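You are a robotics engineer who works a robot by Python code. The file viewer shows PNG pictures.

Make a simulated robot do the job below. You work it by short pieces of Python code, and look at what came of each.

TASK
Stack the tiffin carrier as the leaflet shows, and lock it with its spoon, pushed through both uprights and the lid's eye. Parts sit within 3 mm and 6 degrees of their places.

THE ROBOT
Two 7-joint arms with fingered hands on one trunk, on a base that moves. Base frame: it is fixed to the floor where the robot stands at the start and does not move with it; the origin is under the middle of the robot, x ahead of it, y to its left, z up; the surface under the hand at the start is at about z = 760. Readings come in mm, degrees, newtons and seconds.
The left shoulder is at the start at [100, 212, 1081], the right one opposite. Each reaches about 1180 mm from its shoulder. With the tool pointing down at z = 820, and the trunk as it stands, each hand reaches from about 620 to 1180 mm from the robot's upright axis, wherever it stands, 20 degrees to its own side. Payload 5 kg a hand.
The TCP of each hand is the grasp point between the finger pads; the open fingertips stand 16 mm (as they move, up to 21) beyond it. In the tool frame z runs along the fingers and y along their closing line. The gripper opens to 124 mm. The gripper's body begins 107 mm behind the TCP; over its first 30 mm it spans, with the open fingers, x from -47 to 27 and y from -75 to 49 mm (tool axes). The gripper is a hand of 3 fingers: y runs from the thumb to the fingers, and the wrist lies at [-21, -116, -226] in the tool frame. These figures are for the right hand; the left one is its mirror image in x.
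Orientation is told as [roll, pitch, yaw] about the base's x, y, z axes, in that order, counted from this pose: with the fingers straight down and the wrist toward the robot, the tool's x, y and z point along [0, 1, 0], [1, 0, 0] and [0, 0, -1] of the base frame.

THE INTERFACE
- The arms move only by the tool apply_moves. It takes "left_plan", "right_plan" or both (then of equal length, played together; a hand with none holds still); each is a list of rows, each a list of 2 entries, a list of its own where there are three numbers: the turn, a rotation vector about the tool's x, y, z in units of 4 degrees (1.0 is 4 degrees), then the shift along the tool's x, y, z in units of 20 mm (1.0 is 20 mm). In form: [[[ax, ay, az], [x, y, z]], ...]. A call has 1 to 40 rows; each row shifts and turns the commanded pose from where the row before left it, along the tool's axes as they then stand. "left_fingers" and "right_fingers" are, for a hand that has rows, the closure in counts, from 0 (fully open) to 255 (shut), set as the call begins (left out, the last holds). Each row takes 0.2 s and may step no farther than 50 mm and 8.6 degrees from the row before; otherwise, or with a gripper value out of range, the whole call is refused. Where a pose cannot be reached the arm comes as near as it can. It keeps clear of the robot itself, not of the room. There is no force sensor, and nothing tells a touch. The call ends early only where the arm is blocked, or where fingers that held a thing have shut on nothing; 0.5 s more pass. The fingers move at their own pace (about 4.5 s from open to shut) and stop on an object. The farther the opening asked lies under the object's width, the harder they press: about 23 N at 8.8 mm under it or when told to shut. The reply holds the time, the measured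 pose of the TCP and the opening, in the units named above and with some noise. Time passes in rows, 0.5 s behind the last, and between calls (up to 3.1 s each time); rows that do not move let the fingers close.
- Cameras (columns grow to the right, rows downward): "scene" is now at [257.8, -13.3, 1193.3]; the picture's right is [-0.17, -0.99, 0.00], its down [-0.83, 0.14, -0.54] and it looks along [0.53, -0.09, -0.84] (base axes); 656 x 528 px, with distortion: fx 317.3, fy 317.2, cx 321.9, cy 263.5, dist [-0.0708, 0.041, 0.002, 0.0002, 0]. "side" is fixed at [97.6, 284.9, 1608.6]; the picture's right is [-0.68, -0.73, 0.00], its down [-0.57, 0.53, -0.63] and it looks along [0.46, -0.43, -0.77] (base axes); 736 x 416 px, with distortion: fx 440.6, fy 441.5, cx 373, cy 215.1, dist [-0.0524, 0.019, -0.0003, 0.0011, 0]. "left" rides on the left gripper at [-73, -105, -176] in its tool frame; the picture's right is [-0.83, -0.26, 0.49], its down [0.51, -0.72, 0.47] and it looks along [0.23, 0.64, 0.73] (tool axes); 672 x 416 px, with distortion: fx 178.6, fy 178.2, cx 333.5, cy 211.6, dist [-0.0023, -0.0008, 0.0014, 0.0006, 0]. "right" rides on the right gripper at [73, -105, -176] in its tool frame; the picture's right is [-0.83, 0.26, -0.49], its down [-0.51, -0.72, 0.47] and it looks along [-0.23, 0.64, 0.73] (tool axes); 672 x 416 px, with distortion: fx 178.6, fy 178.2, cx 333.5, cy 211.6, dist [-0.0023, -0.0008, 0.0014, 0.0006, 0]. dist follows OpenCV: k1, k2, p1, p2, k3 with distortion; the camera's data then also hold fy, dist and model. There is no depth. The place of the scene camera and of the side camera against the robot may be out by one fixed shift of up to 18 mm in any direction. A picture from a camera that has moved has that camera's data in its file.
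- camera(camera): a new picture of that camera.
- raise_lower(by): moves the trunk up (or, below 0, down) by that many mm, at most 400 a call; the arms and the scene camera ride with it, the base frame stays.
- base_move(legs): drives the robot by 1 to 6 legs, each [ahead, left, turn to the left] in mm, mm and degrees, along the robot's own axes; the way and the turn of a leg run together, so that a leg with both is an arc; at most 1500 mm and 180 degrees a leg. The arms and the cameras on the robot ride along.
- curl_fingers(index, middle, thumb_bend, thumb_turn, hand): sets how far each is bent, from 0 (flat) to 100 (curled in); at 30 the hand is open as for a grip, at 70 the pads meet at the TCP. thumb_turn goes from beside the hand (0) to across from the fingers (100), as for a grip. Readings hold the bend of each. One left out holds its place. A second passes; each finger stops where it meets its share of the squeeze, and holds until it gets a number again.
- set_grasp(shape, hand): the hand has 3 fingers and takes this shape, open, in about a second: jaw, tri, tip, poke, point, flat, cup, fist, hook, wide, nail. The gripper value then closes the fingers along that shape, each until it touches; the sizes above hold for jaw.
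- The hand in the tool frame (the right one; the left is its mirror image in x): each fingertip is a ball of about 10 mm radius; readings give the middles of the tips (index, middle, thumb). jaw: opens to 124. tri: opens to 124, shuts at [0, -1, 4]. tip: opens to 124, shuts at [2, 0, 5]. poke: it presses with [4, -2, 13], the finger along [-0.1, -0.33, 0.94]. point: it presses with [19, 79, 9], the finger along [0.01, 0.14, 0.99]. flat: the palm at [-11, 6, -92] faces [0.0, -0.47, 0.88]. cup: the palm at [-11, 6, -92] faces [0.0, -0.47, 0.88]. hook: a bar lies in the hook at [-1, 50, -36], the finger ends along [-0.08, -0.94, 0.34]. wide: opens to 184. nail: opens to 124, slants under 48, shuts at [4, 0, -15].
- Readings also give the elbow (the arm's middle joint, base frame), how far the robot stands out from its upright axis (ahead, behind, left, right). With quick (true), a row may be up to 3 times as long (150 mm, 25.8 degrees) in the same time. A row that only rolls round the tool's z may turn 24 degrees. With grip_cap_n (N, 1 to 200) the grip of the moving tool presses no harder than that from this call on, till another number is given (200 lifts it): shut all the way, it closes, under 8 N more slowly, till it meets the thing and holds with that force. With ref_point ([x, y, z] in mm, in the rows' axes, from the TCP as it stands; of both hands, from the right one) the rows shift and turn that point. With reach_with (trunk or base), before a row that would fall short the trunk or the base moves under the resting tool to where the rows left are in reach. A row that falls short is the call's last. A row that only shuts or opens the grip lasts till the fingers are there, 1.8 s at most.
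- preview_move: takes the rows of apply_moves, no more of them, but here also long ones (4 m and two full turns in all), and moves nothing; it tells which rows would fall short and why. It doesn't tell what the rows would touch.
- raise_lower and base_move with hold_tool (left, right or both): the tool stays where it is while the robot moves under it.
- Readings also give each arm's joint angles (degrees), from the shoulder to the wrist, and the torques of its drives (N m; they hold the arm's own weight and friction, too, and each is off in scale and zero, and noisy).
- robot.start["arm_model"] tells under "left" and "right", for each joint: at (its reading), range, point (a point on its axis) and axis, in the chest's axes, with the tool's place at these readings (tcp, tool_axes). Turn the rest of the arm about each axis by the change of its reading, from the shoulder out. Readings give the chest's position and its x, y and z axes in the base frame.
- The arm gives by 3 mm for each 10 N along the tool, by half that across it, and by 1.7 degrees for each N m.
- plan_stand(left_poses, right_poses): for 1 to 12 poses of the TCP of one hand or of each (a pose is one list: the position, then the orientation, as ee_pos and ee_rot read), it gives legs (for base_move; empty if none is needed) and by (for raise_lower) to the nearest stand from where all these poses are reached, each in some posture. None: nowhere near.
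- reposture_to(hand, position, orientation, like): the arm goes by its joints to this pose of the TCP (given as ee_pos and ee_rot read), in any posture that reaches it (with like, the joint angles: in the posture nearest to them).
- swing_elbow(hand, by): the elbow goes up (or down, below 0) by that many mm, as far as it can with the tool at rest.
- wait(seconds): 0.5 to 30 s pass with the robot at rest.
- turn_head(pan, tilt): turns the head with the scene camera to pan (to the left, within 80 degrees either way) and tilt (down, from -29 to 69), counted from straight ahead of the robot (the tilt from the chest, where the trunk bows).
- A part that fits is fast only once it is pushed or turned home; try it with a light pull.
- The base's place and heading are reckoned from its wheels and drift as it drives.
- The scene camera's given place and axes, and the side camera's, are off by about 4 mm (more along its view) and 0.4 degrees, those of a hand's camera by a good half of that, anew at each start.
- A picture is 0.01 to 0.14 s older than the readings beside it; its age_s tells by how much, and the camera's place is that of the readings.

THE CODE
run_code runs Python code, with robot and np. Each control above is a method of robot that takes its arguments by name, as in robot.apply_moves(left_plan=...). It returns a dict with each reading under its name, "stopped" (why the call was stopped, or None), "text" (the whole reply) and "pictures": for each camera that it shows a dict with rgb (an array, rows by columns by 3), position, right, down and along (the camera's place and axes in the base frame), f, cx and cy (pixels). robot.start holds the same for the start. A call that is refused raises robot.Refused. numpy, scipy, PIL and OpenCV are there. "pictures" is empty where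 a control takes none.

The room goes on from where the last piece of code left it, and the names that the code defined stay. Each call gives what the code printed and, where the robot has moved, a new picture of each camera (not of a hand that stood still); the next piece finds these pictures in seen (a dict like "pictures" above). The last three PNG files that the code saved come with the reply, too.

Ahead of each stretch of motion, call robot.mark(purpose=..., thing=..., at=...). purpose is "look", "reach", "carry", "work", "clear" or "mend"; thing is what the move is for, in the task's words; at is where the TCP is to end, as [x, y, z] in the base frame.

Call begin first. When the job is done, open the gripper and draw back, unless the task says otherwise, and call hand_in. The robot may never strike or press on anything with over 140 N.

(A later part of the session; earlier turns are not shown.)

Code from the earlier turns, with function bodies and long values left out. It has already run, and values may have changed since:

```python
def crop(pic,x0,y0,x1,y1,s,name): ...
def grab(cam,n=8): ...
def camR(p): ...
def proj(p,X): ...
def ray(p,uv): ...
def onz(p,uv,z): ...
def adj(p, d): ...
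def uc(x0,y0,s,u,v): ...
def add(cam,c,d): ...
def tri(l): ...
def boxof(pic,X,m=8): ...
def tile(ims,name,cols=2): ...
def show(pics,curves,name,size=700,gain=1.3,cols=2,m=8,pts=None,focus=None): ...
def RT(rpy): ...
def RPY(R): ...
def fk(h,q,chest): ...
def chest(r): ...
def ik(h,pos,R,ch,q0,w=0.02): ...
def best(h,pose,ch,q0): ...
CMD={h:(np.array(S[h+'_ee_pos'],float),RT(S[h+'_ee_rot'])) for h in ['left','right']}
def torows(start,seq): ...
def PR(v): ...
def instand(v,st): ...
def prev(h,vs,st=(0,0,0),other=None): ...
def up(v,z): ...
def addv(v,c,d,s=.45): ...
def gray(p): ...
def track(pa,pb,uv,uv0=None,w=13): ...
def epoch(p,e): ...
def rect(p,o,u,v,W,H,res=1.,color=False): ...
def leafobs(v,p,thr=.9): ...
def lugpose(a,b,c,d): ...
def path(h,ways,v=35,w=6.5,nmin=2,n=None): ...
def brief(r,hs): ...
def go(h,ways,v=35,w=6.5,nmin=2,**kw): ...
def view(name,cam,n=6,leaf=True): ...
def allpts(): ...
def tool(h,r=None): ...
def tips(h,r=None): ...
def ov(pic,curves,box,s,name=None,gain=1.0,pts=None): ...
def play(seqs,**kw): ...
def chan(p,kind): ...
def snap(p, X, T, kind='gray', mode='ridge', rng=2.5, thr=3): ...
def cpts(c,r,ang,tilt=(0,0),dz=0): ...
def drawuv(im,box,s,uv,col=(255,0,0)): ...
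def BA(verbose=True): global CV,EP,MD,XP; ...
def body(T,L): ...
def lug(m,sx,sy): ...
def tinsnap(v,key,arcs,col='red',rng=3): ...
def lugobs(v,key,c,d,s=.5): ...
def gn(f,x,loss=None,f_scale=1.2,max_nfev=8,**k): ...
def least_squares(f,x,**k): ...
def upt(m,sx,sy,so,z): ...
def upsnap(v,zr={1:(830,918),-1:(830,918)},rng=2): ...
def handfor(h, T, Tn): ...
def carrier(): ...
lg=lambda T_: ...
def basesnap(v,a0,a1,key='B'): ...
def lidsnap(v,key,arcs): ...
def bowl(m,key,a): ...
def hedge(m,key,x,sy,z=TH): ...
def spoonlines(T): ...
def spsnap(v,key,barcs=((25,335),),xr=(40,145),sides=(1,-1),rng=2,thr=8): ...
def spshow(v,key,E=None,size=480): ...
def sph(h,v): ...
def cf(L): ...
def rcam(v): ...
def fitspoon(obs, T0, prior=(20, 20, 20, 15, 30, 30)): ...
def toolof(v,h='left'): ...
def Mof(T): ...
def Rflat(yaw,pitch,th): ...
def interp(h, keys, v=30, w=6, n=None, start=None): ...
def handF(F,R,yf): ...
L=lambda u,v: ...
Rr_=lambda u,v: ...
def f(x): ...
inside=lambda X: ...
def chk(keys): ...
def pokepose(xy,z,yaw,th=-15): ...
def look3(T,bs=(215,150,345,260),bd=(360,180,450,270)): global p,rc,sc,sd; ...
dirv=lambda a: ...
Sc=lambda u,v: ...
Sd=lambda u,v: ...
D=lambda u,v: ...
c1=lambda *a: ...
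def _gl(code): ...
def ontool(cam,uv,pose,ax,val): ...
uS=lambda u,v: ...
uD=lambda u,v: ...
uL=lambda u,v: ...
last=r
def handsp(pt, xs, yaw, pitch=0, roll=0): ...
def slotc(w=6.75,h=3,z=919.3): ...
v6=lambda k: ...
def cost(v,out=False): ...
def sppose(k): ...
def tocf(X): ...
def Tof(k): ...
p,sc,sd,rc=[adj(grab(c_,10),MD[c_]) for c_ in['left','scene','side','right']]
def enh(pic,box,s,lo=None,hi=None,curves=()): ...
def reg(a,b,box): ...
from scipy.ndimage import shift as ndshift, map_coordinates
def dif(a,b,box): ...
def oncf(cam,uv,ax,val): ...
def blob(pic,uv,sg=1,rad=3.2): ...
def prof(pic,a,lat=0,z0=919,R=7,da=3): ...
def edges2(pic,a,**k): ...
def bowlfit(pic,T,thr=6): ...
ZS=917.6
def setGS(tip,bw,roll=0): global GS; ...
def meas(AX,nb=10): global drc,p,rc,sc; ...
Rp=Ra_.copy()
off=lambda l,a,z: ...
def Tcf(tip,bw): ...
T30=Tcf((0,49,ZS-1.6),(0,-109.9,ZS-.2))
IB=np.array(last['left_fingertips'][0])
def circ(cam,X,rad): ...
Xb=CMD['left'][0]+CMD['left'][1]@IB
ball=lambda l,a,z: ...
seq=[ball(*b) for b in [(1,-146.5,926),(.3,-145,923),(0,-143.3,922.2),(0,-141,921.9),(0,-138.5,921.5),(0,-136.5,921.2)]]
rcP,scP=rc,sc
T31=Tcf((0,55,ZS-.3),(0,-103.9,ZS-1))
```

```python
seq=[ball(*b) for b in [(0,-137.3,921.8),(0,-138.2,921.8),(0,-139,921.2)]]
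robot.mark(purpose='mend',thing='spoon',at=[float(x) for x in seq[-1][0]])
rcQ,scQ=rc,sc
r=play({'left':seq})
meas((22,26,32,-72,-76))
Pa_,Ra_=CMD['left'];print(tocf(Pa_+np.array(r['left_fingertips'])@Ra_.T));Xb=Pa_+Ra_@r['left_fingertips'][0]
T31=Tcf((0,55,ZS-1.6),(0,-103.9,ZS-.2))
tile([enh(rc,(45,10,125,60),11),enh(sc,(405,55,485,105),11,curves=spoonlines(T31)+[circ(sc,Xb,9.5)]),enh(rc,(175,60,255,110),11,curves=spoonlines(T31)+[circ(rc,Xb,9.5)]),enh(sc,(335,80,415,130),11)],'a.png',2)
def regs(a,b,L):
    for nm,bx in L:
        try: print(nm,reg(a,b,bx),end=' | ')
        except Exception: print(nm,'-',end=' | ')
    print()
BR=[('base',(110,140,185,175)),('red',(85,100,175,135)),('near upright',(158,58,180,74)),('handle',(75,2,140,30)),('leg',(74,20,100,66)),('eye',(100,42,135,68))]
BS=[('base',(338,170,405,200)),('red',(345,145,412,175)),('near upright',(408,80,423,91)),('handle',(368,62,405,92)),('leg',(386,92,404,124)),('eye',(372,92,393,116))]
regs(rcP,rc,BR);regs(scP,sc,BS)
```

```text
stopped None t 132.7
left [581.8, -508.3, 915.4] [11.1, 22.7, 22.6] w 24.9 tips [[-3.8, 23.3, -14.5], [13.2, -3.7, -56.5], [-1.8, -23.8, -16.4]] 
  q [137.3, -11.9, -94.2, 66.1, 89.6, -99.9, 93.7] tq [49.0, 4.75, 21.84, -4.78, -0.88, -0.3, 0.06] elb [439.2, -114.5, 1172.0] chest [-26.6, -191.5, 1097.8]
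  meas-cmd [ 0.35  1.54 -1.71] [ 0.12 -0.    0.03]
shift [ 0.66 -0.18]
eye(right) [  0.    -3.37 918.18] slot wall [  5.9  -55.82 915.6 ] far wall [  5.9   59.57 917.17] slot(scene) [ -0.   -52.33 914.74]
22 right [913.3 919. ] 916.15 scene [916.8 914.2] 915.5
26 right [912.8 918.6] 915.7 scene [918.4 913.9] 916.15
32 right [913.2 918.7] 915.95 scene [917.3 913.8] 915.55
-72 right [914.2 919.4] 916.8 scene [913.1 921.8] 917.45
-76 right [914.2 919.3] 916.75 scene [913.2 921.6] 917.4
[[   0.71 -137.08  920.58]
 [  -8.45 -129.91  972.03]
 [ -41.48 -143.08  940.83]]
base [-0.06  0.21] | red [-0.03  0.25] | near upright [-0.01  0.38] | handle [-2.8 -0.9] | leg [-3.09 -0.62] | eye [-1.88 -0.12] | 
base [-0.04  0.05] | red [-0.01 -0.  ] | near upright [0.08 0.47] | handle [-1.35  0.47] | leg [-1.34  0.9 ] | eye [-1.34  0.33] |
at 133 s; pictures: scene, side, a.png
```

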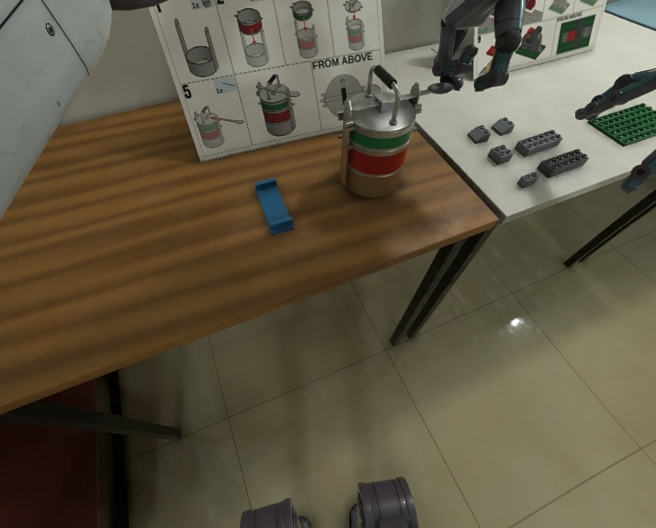

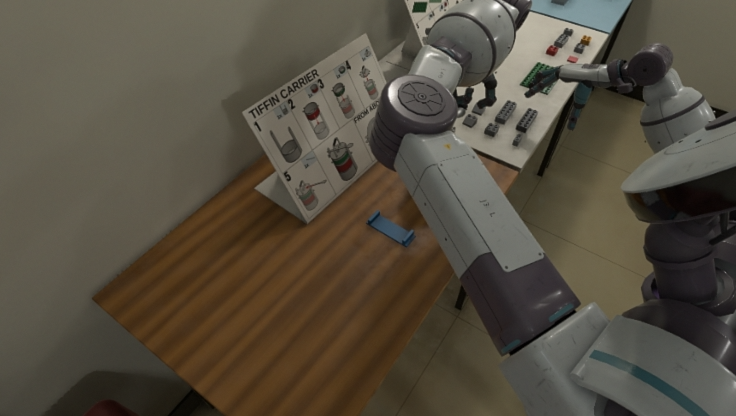

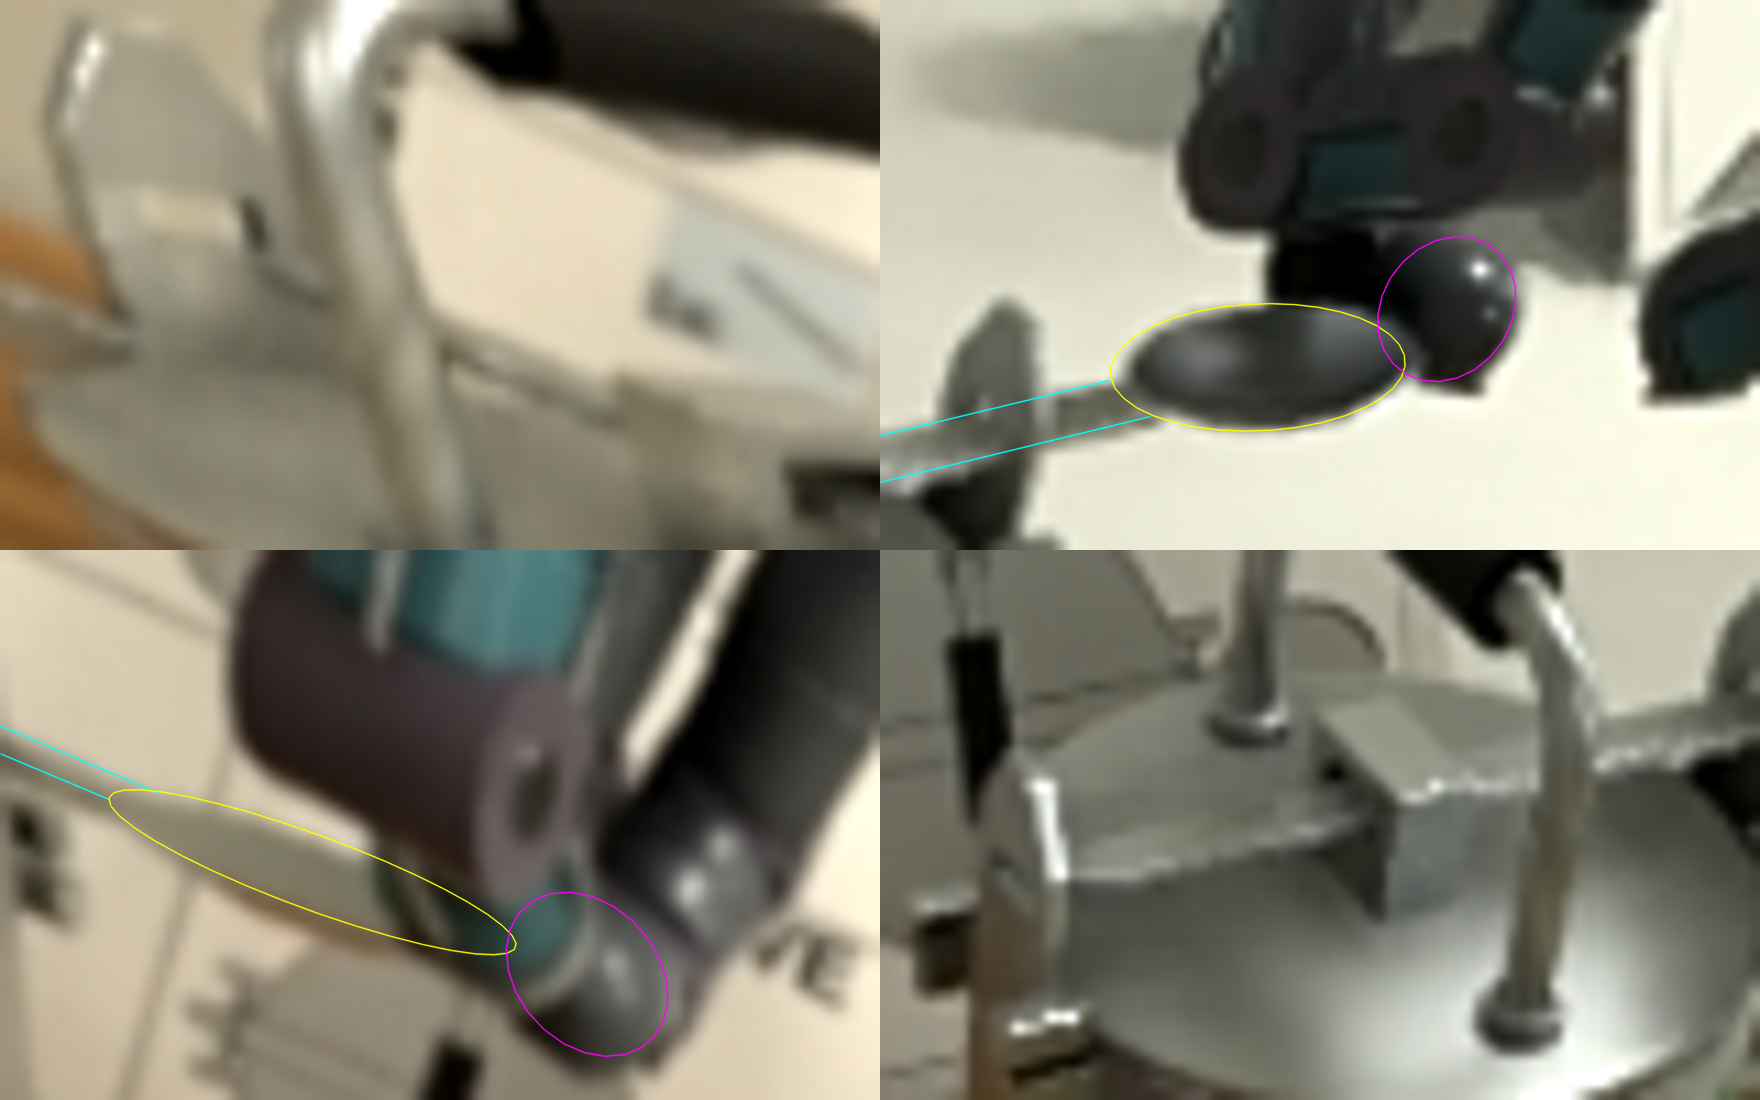

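```python
seq=[ball(*b) for b in [(0,-137.6,920.8),(0,-136,920.4),(0,-134.5,920.2)]]
robot.mark(purpose='work',thing='spoon',at=[float(x) for x in seq[-1][0]])
rcR,scR=rc,sc
r=play({'left':seq})
def state(tip,AX=(22,26,32,-70)):
    meas(AX)
    Pa_,Ra_=CMD['left'];print(tocf(Pa_+np.array(last['left_fingertips'])@Ra_.T));Xb=Pa_+Ra_@last['left_fingertips'][0]
    T_=Tcf((0,tip,ZS-1),(0,tip-158.9,ZS-1))
    tile([enh(rc,(35,5,115,55),11),enh(sc,(400,55,480,105),11,curves=spoonlines(T_)+[circ(sc,Xb,9.5)]),enh(rc,(160,55,240,105),11,curves=spoonlines(T_)+[circ(rc,Xb,9.5)]),enh(sc,(330,80,410,130),11)],'a.png',2)
    regs(rcP,rc,BR);regs(scP,sc,BS)
state(58.5)
```

```text
stopped None t 133.7
left [581.9, -504.8, 915.1] [11.1, 22.7, 22.6] w 24.2 tips [[-3.9, 21.9, -14.0], [13.2, -3.7, -56.5], [-1.8, -23.8, -16.4]] 
  q [137.3, -11.3, -94.1, 67.0, 89.5, -100.0, 94.0] tq [49.38, 4.44, 20.37, -6.09, -0.67, -0.36, 0.01] elb [441.7, -109.9, 1170.0] chest [-26.7, -191.5, 1097.8]
  meas-cmd [ 1.41  0.64 -1.01] [ 0.12 -0.    0.03]
shift [ 0.82 -0.13]
eye(right) [  0.    -2.95 918.28] slot wall [  5.9  -56.43 916.36] far wall [  5.9   60.98 913.38] slot(scene) [  0.   -46.53 915.5 ]
22 right [913.5 919. ] 916.25 scene [918.  914.3] 916.15
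26 right [912.9 918.7] 915.8 scene [918.3 913.9] 916.1
32 right [913.5 918.7] 916.1 scene [917.8 913.7] 915.75
-70 right [914.4 919.5] 916.95 scene [913.8 922. ] 917.9
[[  -0.75 -132.85  919.65]
 [  -8.45 -125.41  971.03]
 [ -41.48 -138.58  939.83]]
base [-0.12  0.2 ] | red [-0.15  0.2 ] | near upright [-0.16  0.39] | handle [-2.97 -0.95] | leg [-2.96 -0.46] | eye [-2.01 -0.19] | 
base [-0.26  0.02] | red [-0.09  0.01] | near upright [-0.04  0.55] | handle [-1.39  0.5 ] | leg [-1.45  1.17] | eye [-1.46  0.33] |
at 134 s; pictures: scene, left, side, a.png
```

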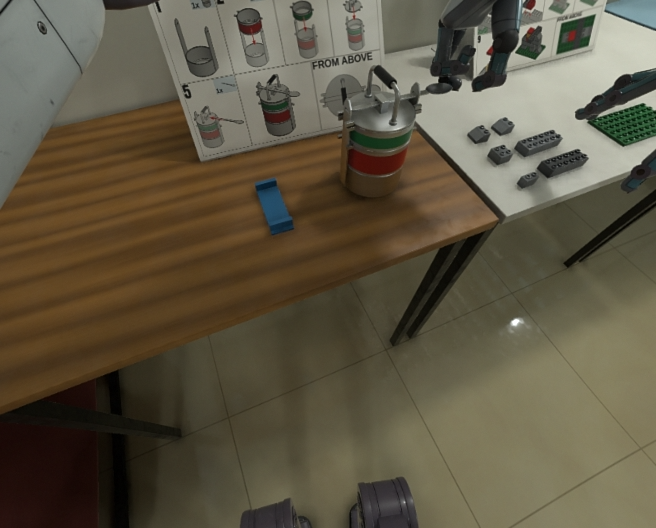

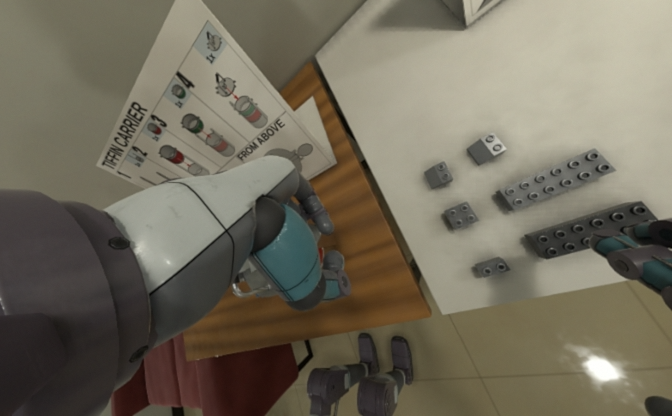

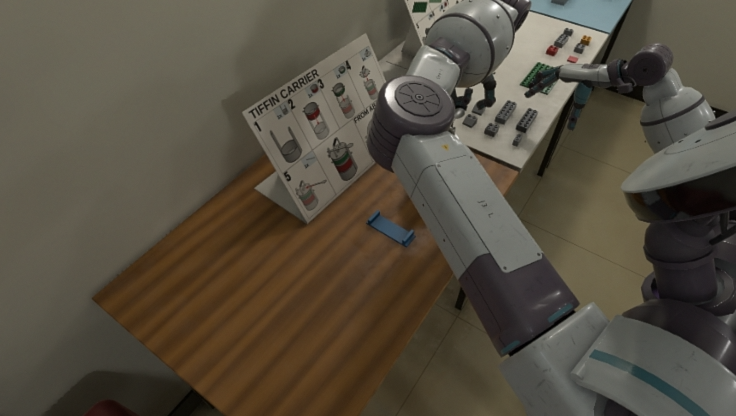

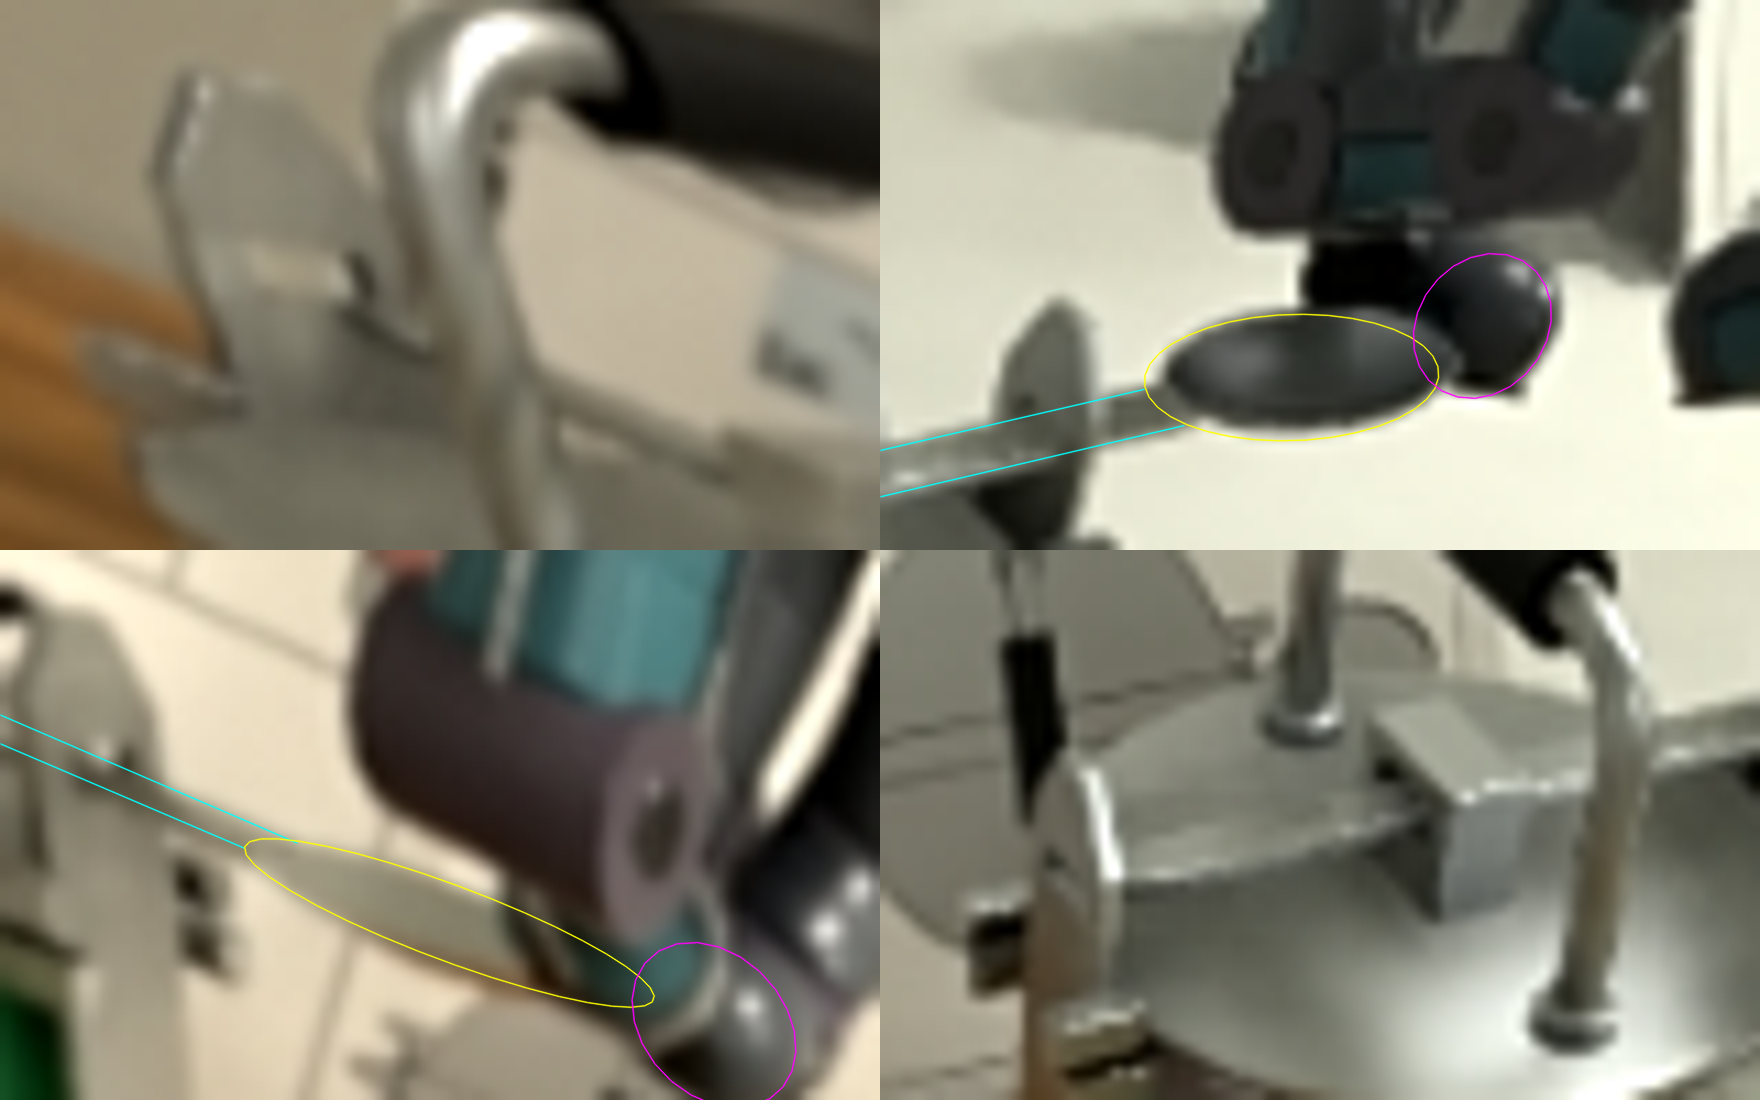

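```python
def rectcf(pic,ax,val,r1,r2,s=20,lo=None,hi=None):
    a=np.arange(r1[0],r1[1],np.sign(r1[1]-r1[0])/s);b=np.arange(r2[0],r2[1],np.sign(r2[1]-r2[0])/s);A,B=np.meshgrid(a,b);L=[A.ravel(),B.ravel()];L.insert(ax,np.full(A.size,val));uv=proj(pic,cf(np.array(L).T))
    im=np.stack([map_coordinates(pic['rgb'][...,k],[uv[:,1],uv[:,0]],order=3).reshape(A.shape) for k in range(3)],2);lo=np.percentile(im,.5) if lo is None else lo;hi=np.percentile(im,99.5) if hi is None else hi
    from PIL import Image,ImageDraw
    I=Image.fromarray(np.clip((im-lo)/(hi-lo)*255,0,255).astype(np.uint8));d=ImageDraw.Draw(I)
    for x in range(int(np.ceil(min(r1)/2))*2,int(max(r1))+1,2):
        for y in range(int(np.ceil(min(r2)/2))*2,int(max(r2))+1,2):
            u,v=abs(x-r1[0])*s,abs(y-r2[0])*s;d.ellipse([u-1,v-1,u+1,v+1],fill=(255,0,0))
        d.text((abs(x-r1[0])*s,0),str(x),fill=(0,255,255))
    for y in range(int(np.ceil(min(r2)/2))*2,int(max(r2))+1,2): d.text((0,abs(y-r2[0])*s),str(y),fill=(0,255,255))
    return I
tile([rectcf(q_,1,57.2,(-14,22),(926,906),22) for q_ in (rcP,rcQ,rcR,rc)],'a.png',2)
print(reg(scR,sc,(424,80,442,97)),reg(scP,scR,(424,80,442,97)))
```

```text
Traceback (most recent call last):
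  File "code108", line 12, in <module>
    tile([rectcf(q_,1,57.2,(-14,22),(926,906),22) for q_ in (rcP,rcQ,rcR,rc)],'a.png',2)
    ~~~~^^^^^^^^^^^^^^^^^^^^^^^^^^^^^^^^^^^^^^^^^^^^^^^^^^^^^^^^^^^^^^^^^^^^^^^^^^^^^^^^
  File "code5", line 20, in tile
    h=max(i.shape[0] for i in ims);w=max(i.shape[1] for i in ims);rows=(len(ims)+cols-1)//cols
  File "code5", line 20, in <genexpr>
    h=max(i.shape[0] for i in ims);w=max(i.shape[1] for i in ims);rows=(len(ims)+cols-1)//cols
          ^^^^^^^
AttributeError: 'Image' object has no attribute 'shape'. Did you mean: 'save'?
at 134 s; pictures: none, as the robot has not moved
```

```python
tile([np.array(rectcf(q_,1,57.2,(-14,22),(926,906),22)) for q_ in (rcP,rcQ,rcR,rc)],'a.png',2)
print(reg(scR,sc,(424,80,442,97)),reg(scP,scR,(424,80,442,97)),proj(sc,cf([[0,-85,918],[0,-84,918]])))
```

```text
[-1.41  0.18] [-2.26  1.2 ] [[428.84  90.67]
 [428.31  90.79]]
at 134 s; pictures: a.png
```

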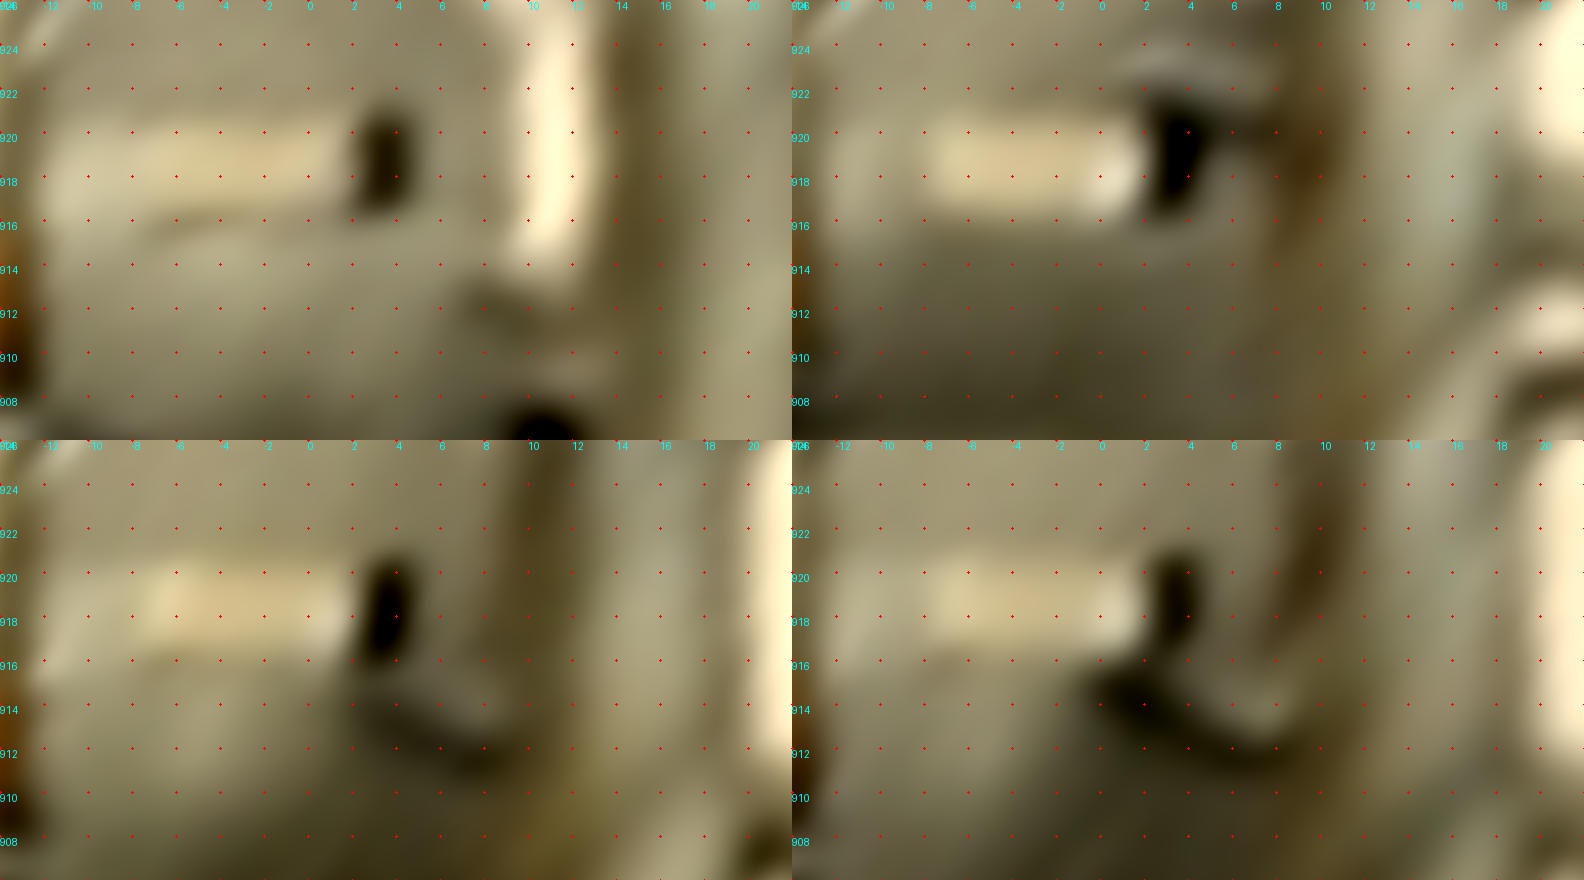

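```python
seq=[ball(*b) for b in [(0,-134.5,922.9),(0,-133.3,922.7),(0,-131.9,922.0),(0,-130.4,921.7),(0,-129,921.6)]]
robot.mark(purpose='work',thing='spoon',at=[float(x) for x in seq[-1][0]])
rcS,scS=rc,sc
r=play({'left':seq})
state(61)
tile([np.array(rectcf(q_,1,57.2,(-14,22),(926,906),22)) for q_ in (rcS,rc)],'b.png',2);print(reg(scS,sc,(424,80,442,97)))
```

```text
stopped None t 135.2
left [581.1, -499.3, 917.9] [11.1, 22.6, 22.5] w 24.6 tips [[-5.0, 22.0, -14.5], [13.2, -3.7, -56.5], [-1.8, -23.8, -16.4]] 
  q [137.3, -10.5, -93.9, 68.2, 89.5, -100.1, 94.3] tq [49.11, 5.34, 19.54, -5.01, -0.63, -0.76, 0.0] elb [446.7, -104.4, 1174.8] chest [-26.7, -191.5, 1097.8]
  meas-cmd [1.79 0.77 0.39] [ 0.12 -0.1  -0.07]
shift [3.88 0.87]
eye(right) [  0.     1.14 918.01] slot wall [  5.9  -51.66 915.81] far wall [  5.9   65.39 909.7 ] slot(scene) [  0.   -67.74 924.29]
22 right [913.9 920.3] 917.1 scene [917.1 914. ] 915.55
26 right [913.3 919.1] 916.2 scene [918.  912.9] 915.45
32 right [912.3 918.8] 915.55 scene [918.  913.6] 915.8
-70 right [914.1 919.1] 916.6 scene [912.7 921.2] 916.95
[[  -0.35 -128.47  921.27]
 [  -8.45 -119.91  972.43]
 [ -41.48 -133.08  941.23]]
base [-3.07 -0.34] | red [-3.33 -0.92] | near upright [-2.84  0.35] | handle [-5.92 -2.58] | leg [-3.94 -0.29] | eye [-5.76 -1.71] | 
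base [-2.23  0.77] | red [-2.13  0.78] | near upright [-1.87  0.81] | handle [-3.6   1.31] | leg [-3.95  2.05] | eye [-3.91  0.95] | 
[-2.28  1.15]
at 135 s; pictures: scene, left, side, a.png, b.png
```

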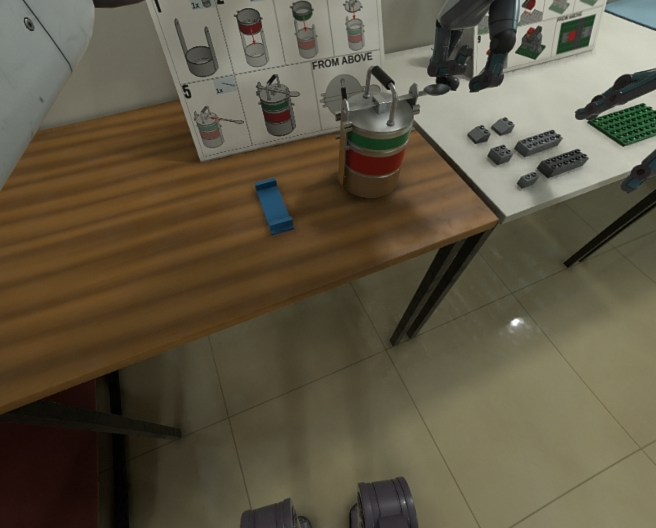

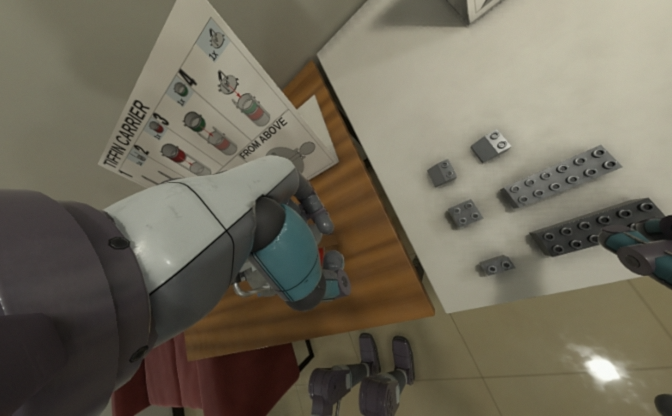

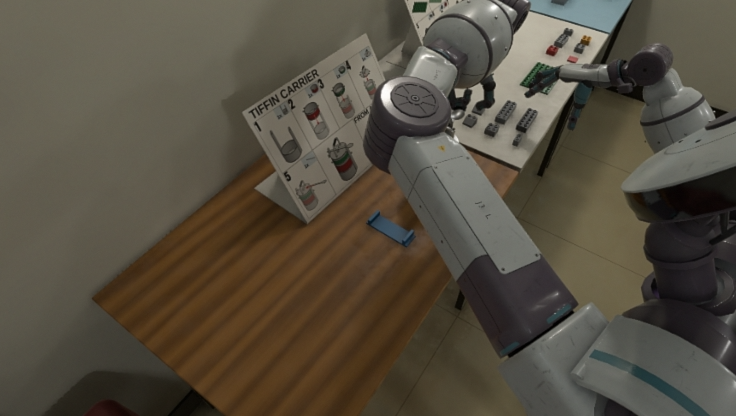

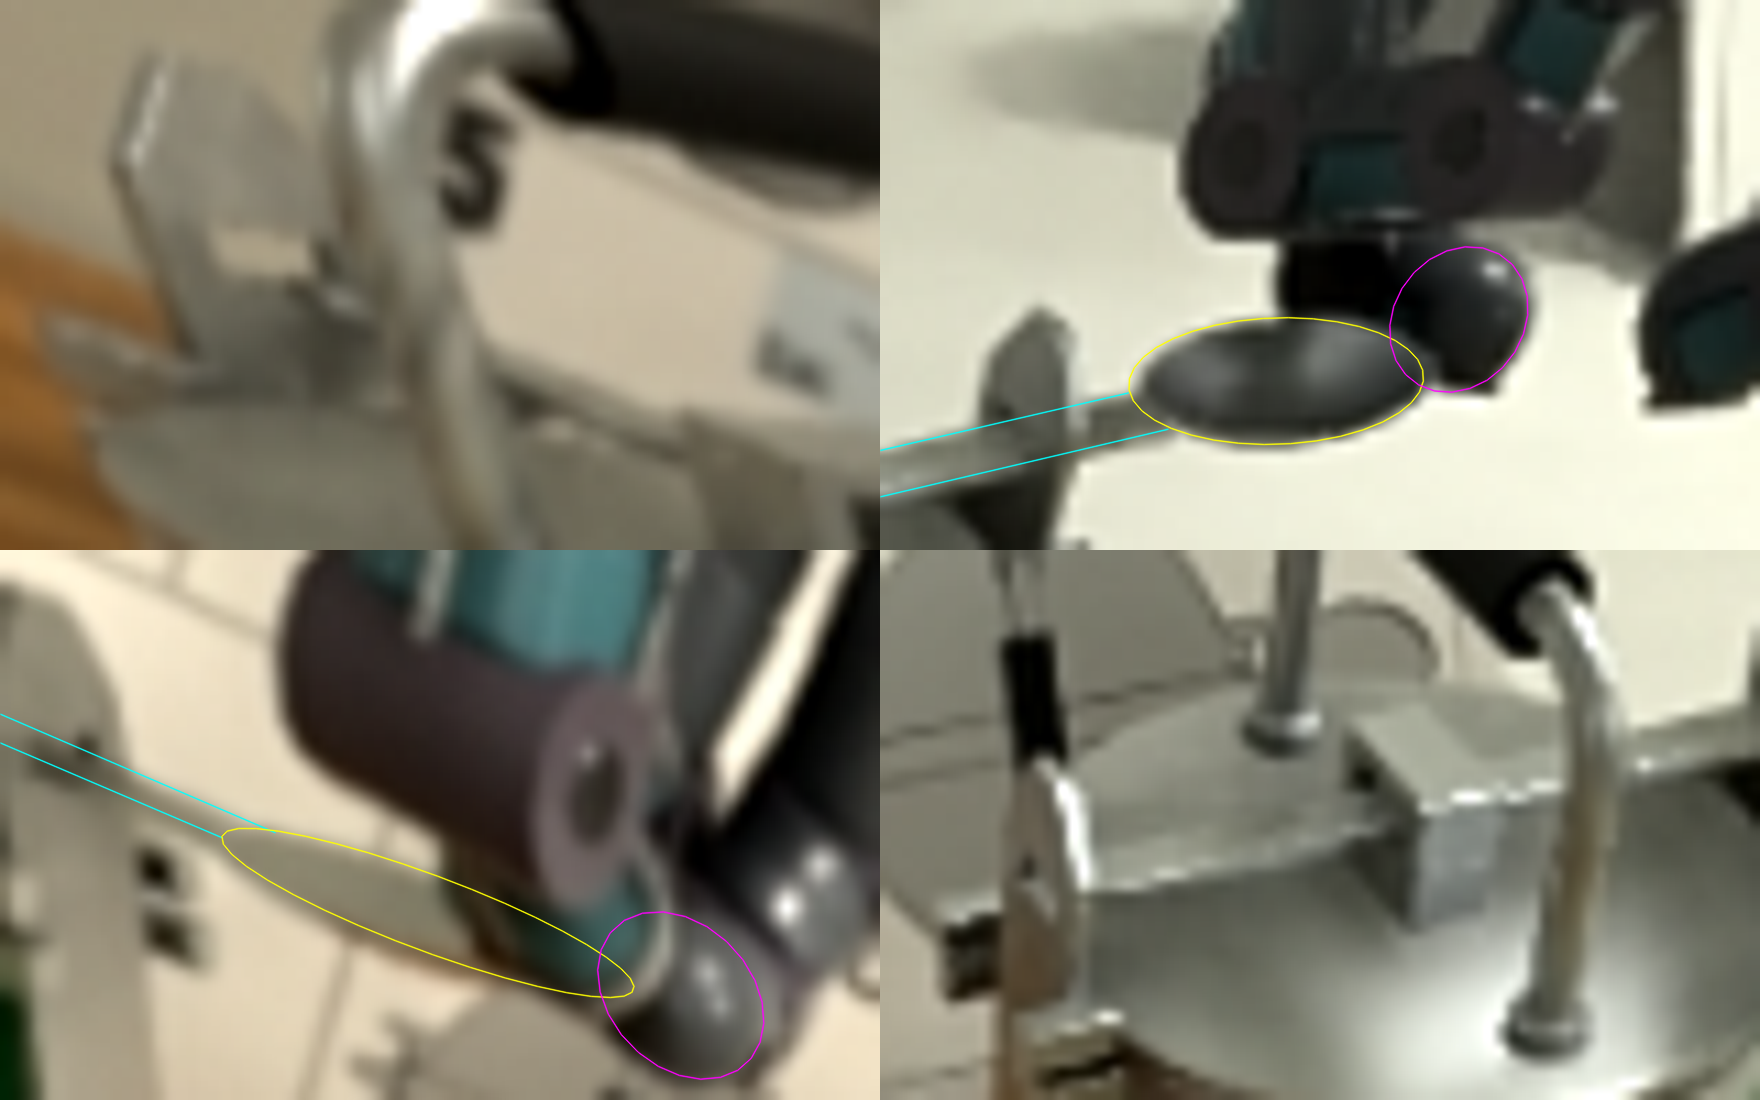

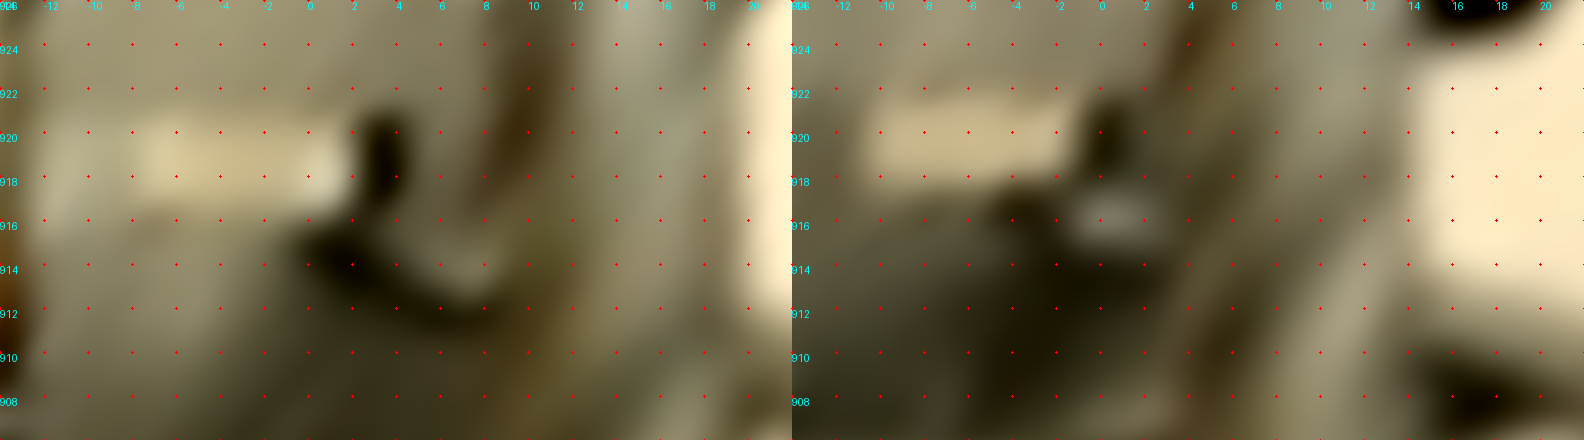

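```python
seq=[ball(*b) for b in [(0,-129.2,924.6),(0,-128.1,924.6),(0,-127.5,923.7),(0,-126,923.5)]]
robot.mark(purpose='work',thing='spoon',at=[float(x) for x in seq[-1][0]])
rcT,scT=rc,sc
r=play({'left':seq})
rcP0,scP0=rcP,scP;rcP,scP=rcT,scT
state(63,(28,32,36,-68))
tile([np.array(rectcf(q_,1,61,(-14,22),(926,906),22)) for q_ in (rcT,rc)],'b.png',2);print(reg(scT,sc,(424,80,442,97)))
for q_ in (rcT,rc): print([np.round(edges2(q_,a,z0=917.5,R=6,da=2),1) for a in (26,30,34,38)])
```

```text
stopped None t 136.3
left [580.2, -496.9, 918.9] [11.1, 22.7, 22.6] w 24.7 tips [[-3.7, 21.6, -14.3], [13.2, -3.7, -56.5], [-1.8, -23.8, -16.4]] 
  q [137.4, -10.2, -93.7, 68.6, 89.5, -100.3, 94.5] tq [46.85, 2.91, 22.53, -4.58, -0.68, -0.23, 0.05] elb [445.1, -100.7, 1175.9] chest [-26.6, -191.2, 1097.8]
  meas-cmd [ 1.53  0.24 -0.51] [ 0.12 -0.    0.03]
shift [4.75 1.02]
eye(right) [  0.     3.57 917.65] slot wall [  5.9  -48.27 914.79] far wall [  5.9   64.19 918.27] slot(scene) [  0.   -67.66 924.02]
28 right [912.6 920.1] 916.35 scene [919.  916.2] 917.6
32 right [914.7 920. ] 917.35 scene [914.  916.8] 915.4
36 right [914.1 920.2] 917.15 scene [919.4 916.7] 918.05
-68 right [911.6 919. ] 915.3 scene [912.2 920.8] 916.5
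[[  -0.92 -124.24  923.38]
 [  -8.45 -116.91  974.33]
 [ -41.48 -130.08  943.13]]
base [-0.8  -0.18] | red [-0.83 -0.21] | near upright [-0.9  -0.41] | handle [-0.58 -0.36] | leg [-0.26 -0.4 ] | eye [-0.92 -0.27] | 
base [-0.47  0.18] | red [-0.27  0.07] | near upright [-0.23  0.57] | handle [-0.31  0.18] | leg [-0.39  0.04] | eye [-0.54 -0.08] | 
[-0.83  0.87]
[array([913.6, 919. ]), array([913.3, 918.8]), array([913.6, 918.7]), array([913.1, 915.7])]
[array([914.7, 920.2]), array([914.9, 920.1]), array([914.6, 920.1]), array([913.7, 920.1])]
at 136 s; pictures: scene, left, side, a.png, b.png
```

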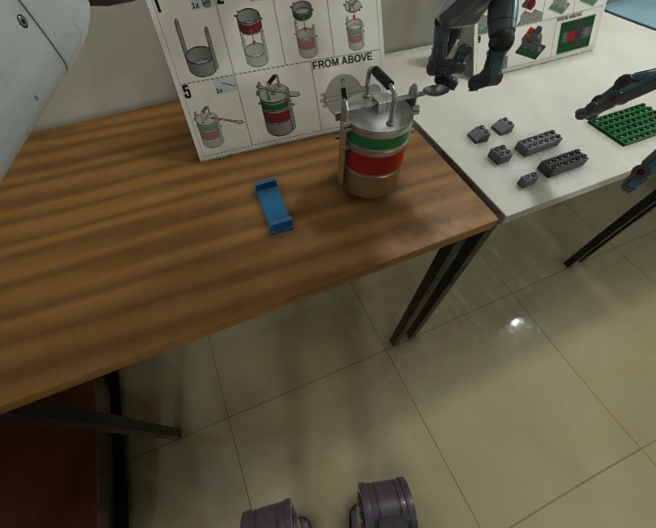

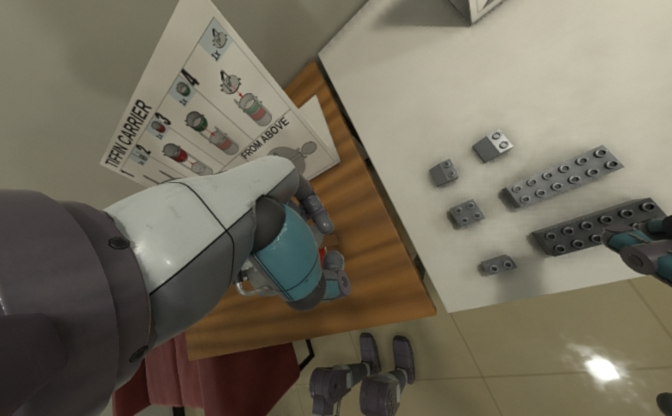

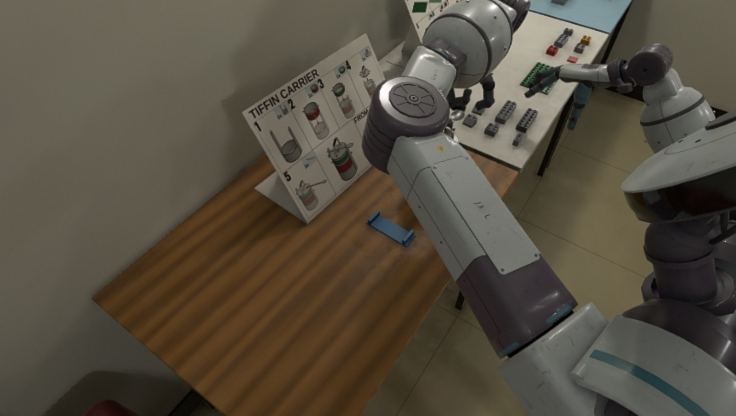

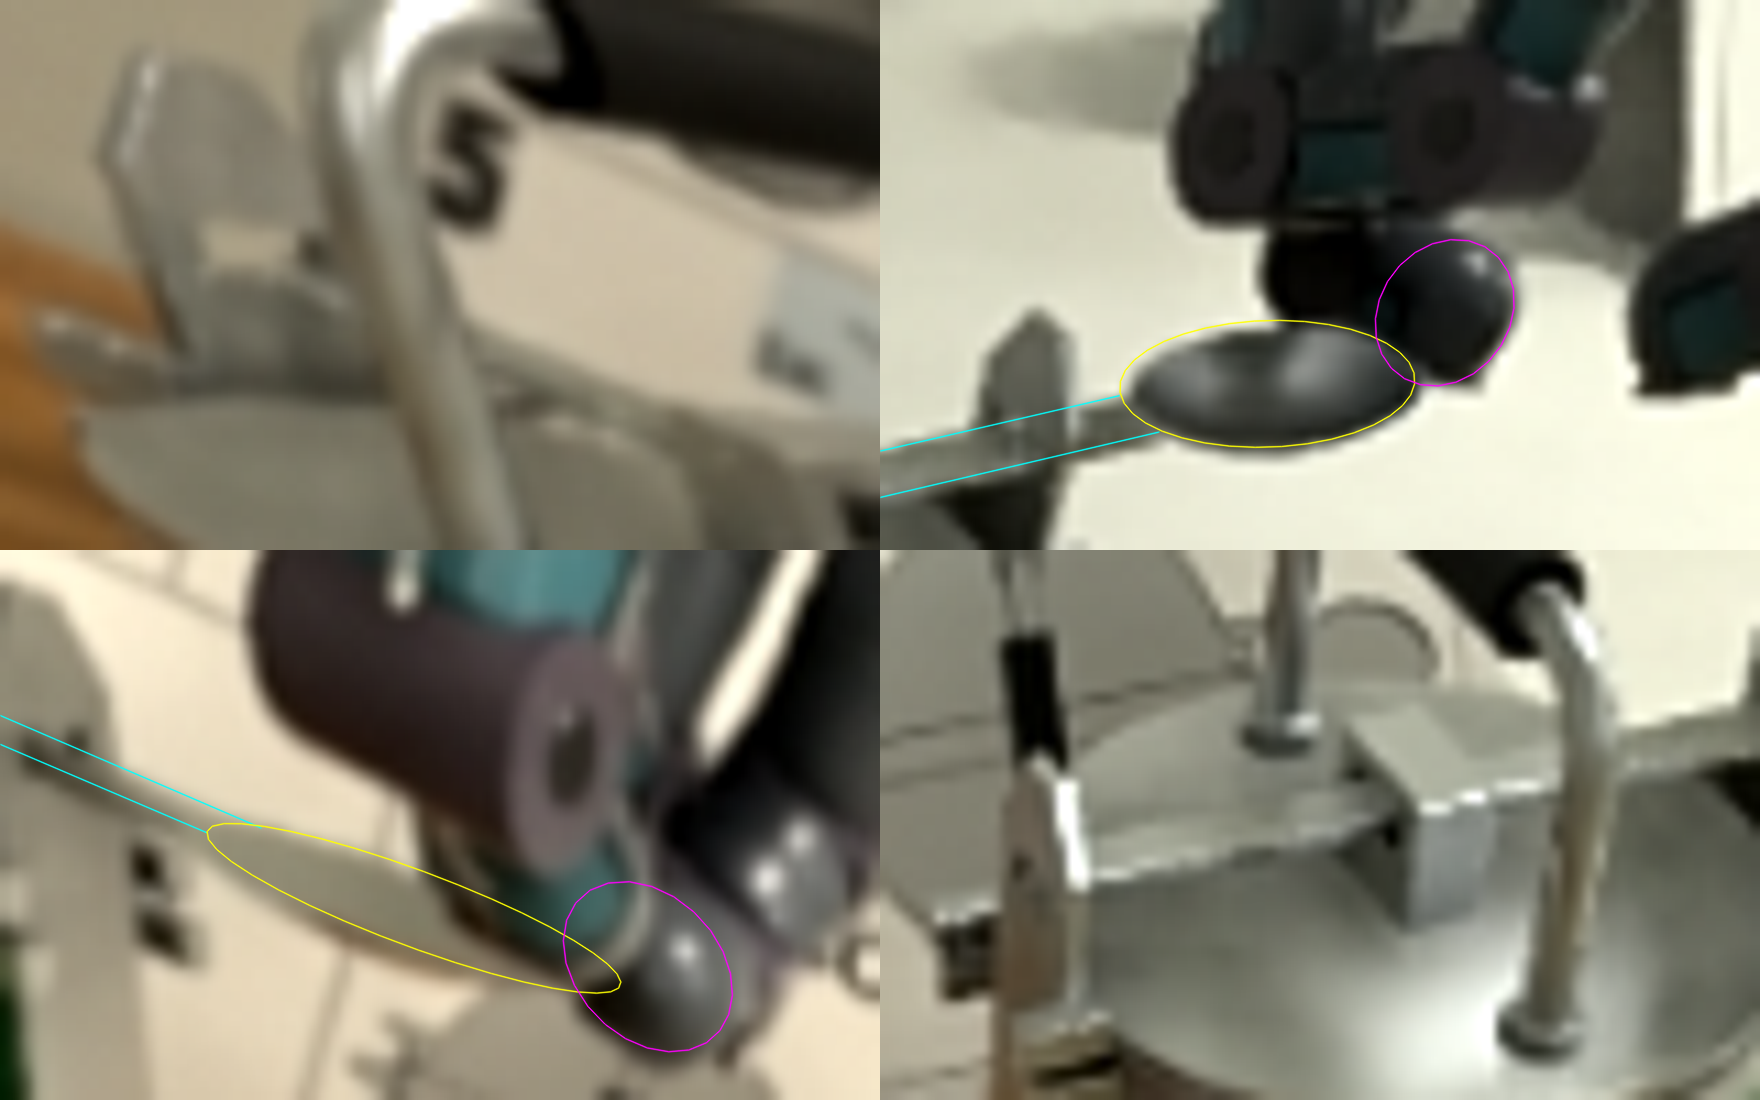

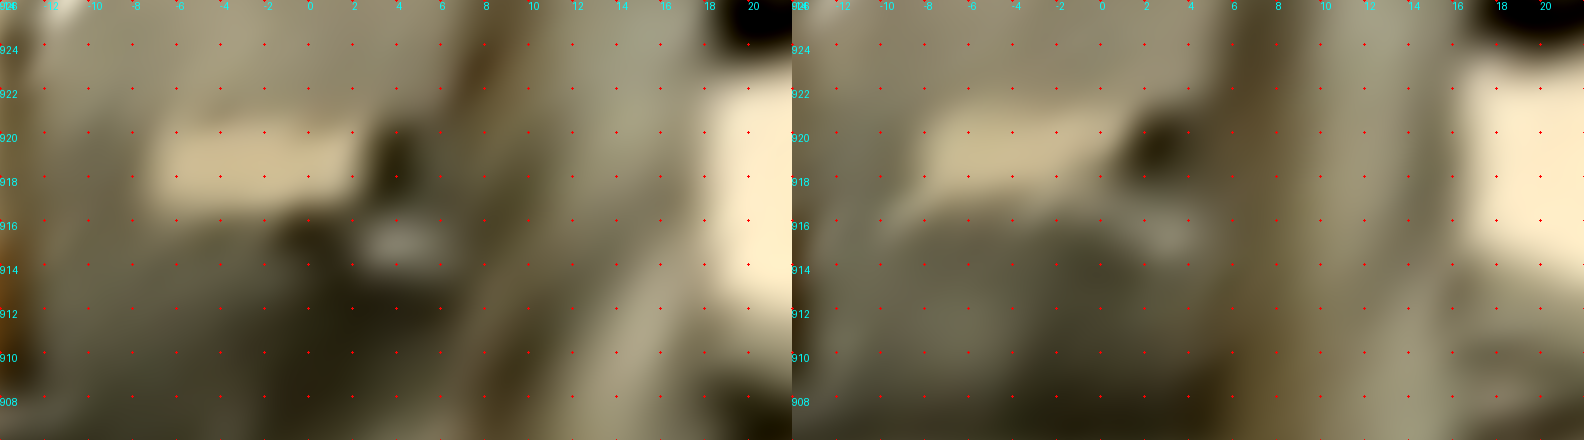

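```python
seq=[ball(*b) for b in [(0,-124,923.3),(0,-122,923.3)]]
robot.mark(purpose='work',thing='spoon',at=[float(x) for x in seq[-1][0]])
rcP,scP=rc,sc
r=play({'left':seq})
state(66,(28,32,36))
tile([np.array(rectcf(q_,1,61,(-14,22),(926,906),22)) for q_ in (rcP,rc)],'b.png',2);print(reg(scP,sc,(422,80,440,97)))
for q_ in (rcP,rc): print([np.round(edges2(q_,a,z0=917.5,R=6,da=2),1) for a in (26,30,34,38)])
```

```text
stopped None t 137.1
left [578.4, -492.3, 917.1] [11.1, 22.7, 22.5] w 24.6 tips [[-3.7, 21.6, -14.3], [13.2, -3.7, -56.5], [-1.8, -23.8, -16.4]] 
  q [137.3, -9.5, -93.7, 69.7, 89.4, -100.3, 94.9] tq [49.75, 3.59, 23.26, -4.7, -0.69, -0.28, -0.04] elb [448.3, -91.9, 1176.2] chest [-26.6, -191.3, 1097.8]
  meas-cmd [ 0.58  0.93 -2.11] [ 0.12 -0.   -0.07]
shift [4.78 0.91]
eye(right) [  0.    -3.12 910.18] slot wall [  5.9  -50.46 916.2 ] far wall [  5.9   67.62 914.2 ] slot(scene) [ -0.   -63.51 926.82]
28 right [915.8 920.9] 918.35 scene [918.2 915.9] 917.05
32 right [915.3 920.9] 918.1 scene [918.8 916.3] 917.55
36 right [914.3 921.1] 917.7 scene [919.4 916. ] 917.7
[[  -0.92 -120.24  923.18]
 [  -8.45 -112.91  974.13]
 [ -41.48 -126.08  942.93]]
base [0.02 0.09] | red [0.04 0.05] | near upright [-1.74  2.32] | handle [0.08 0.11] | leg [ 0.12 -0.24] | eye [-0.22 -0.07] | 
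base [-0.05  0.03] | red [0.02 0.01] | near upright [-0.39  0.52] | handle [ 0.01 -0.01] | leg [0.   0.18] | eye [0.1  0.06] | 
[-3.01  0.89]
[array([914.7, 920.2]), array([914.9, 920.1]), array([914.6, 920.1]), array([913.7, 920.1])]
[array([916.1, 920.9]), array([915.6, 920.9]), array([915. , 921.1]), array([913.5, 921.3])]
at 137 s; pictures: scene, left, side, a.png, b.png
```

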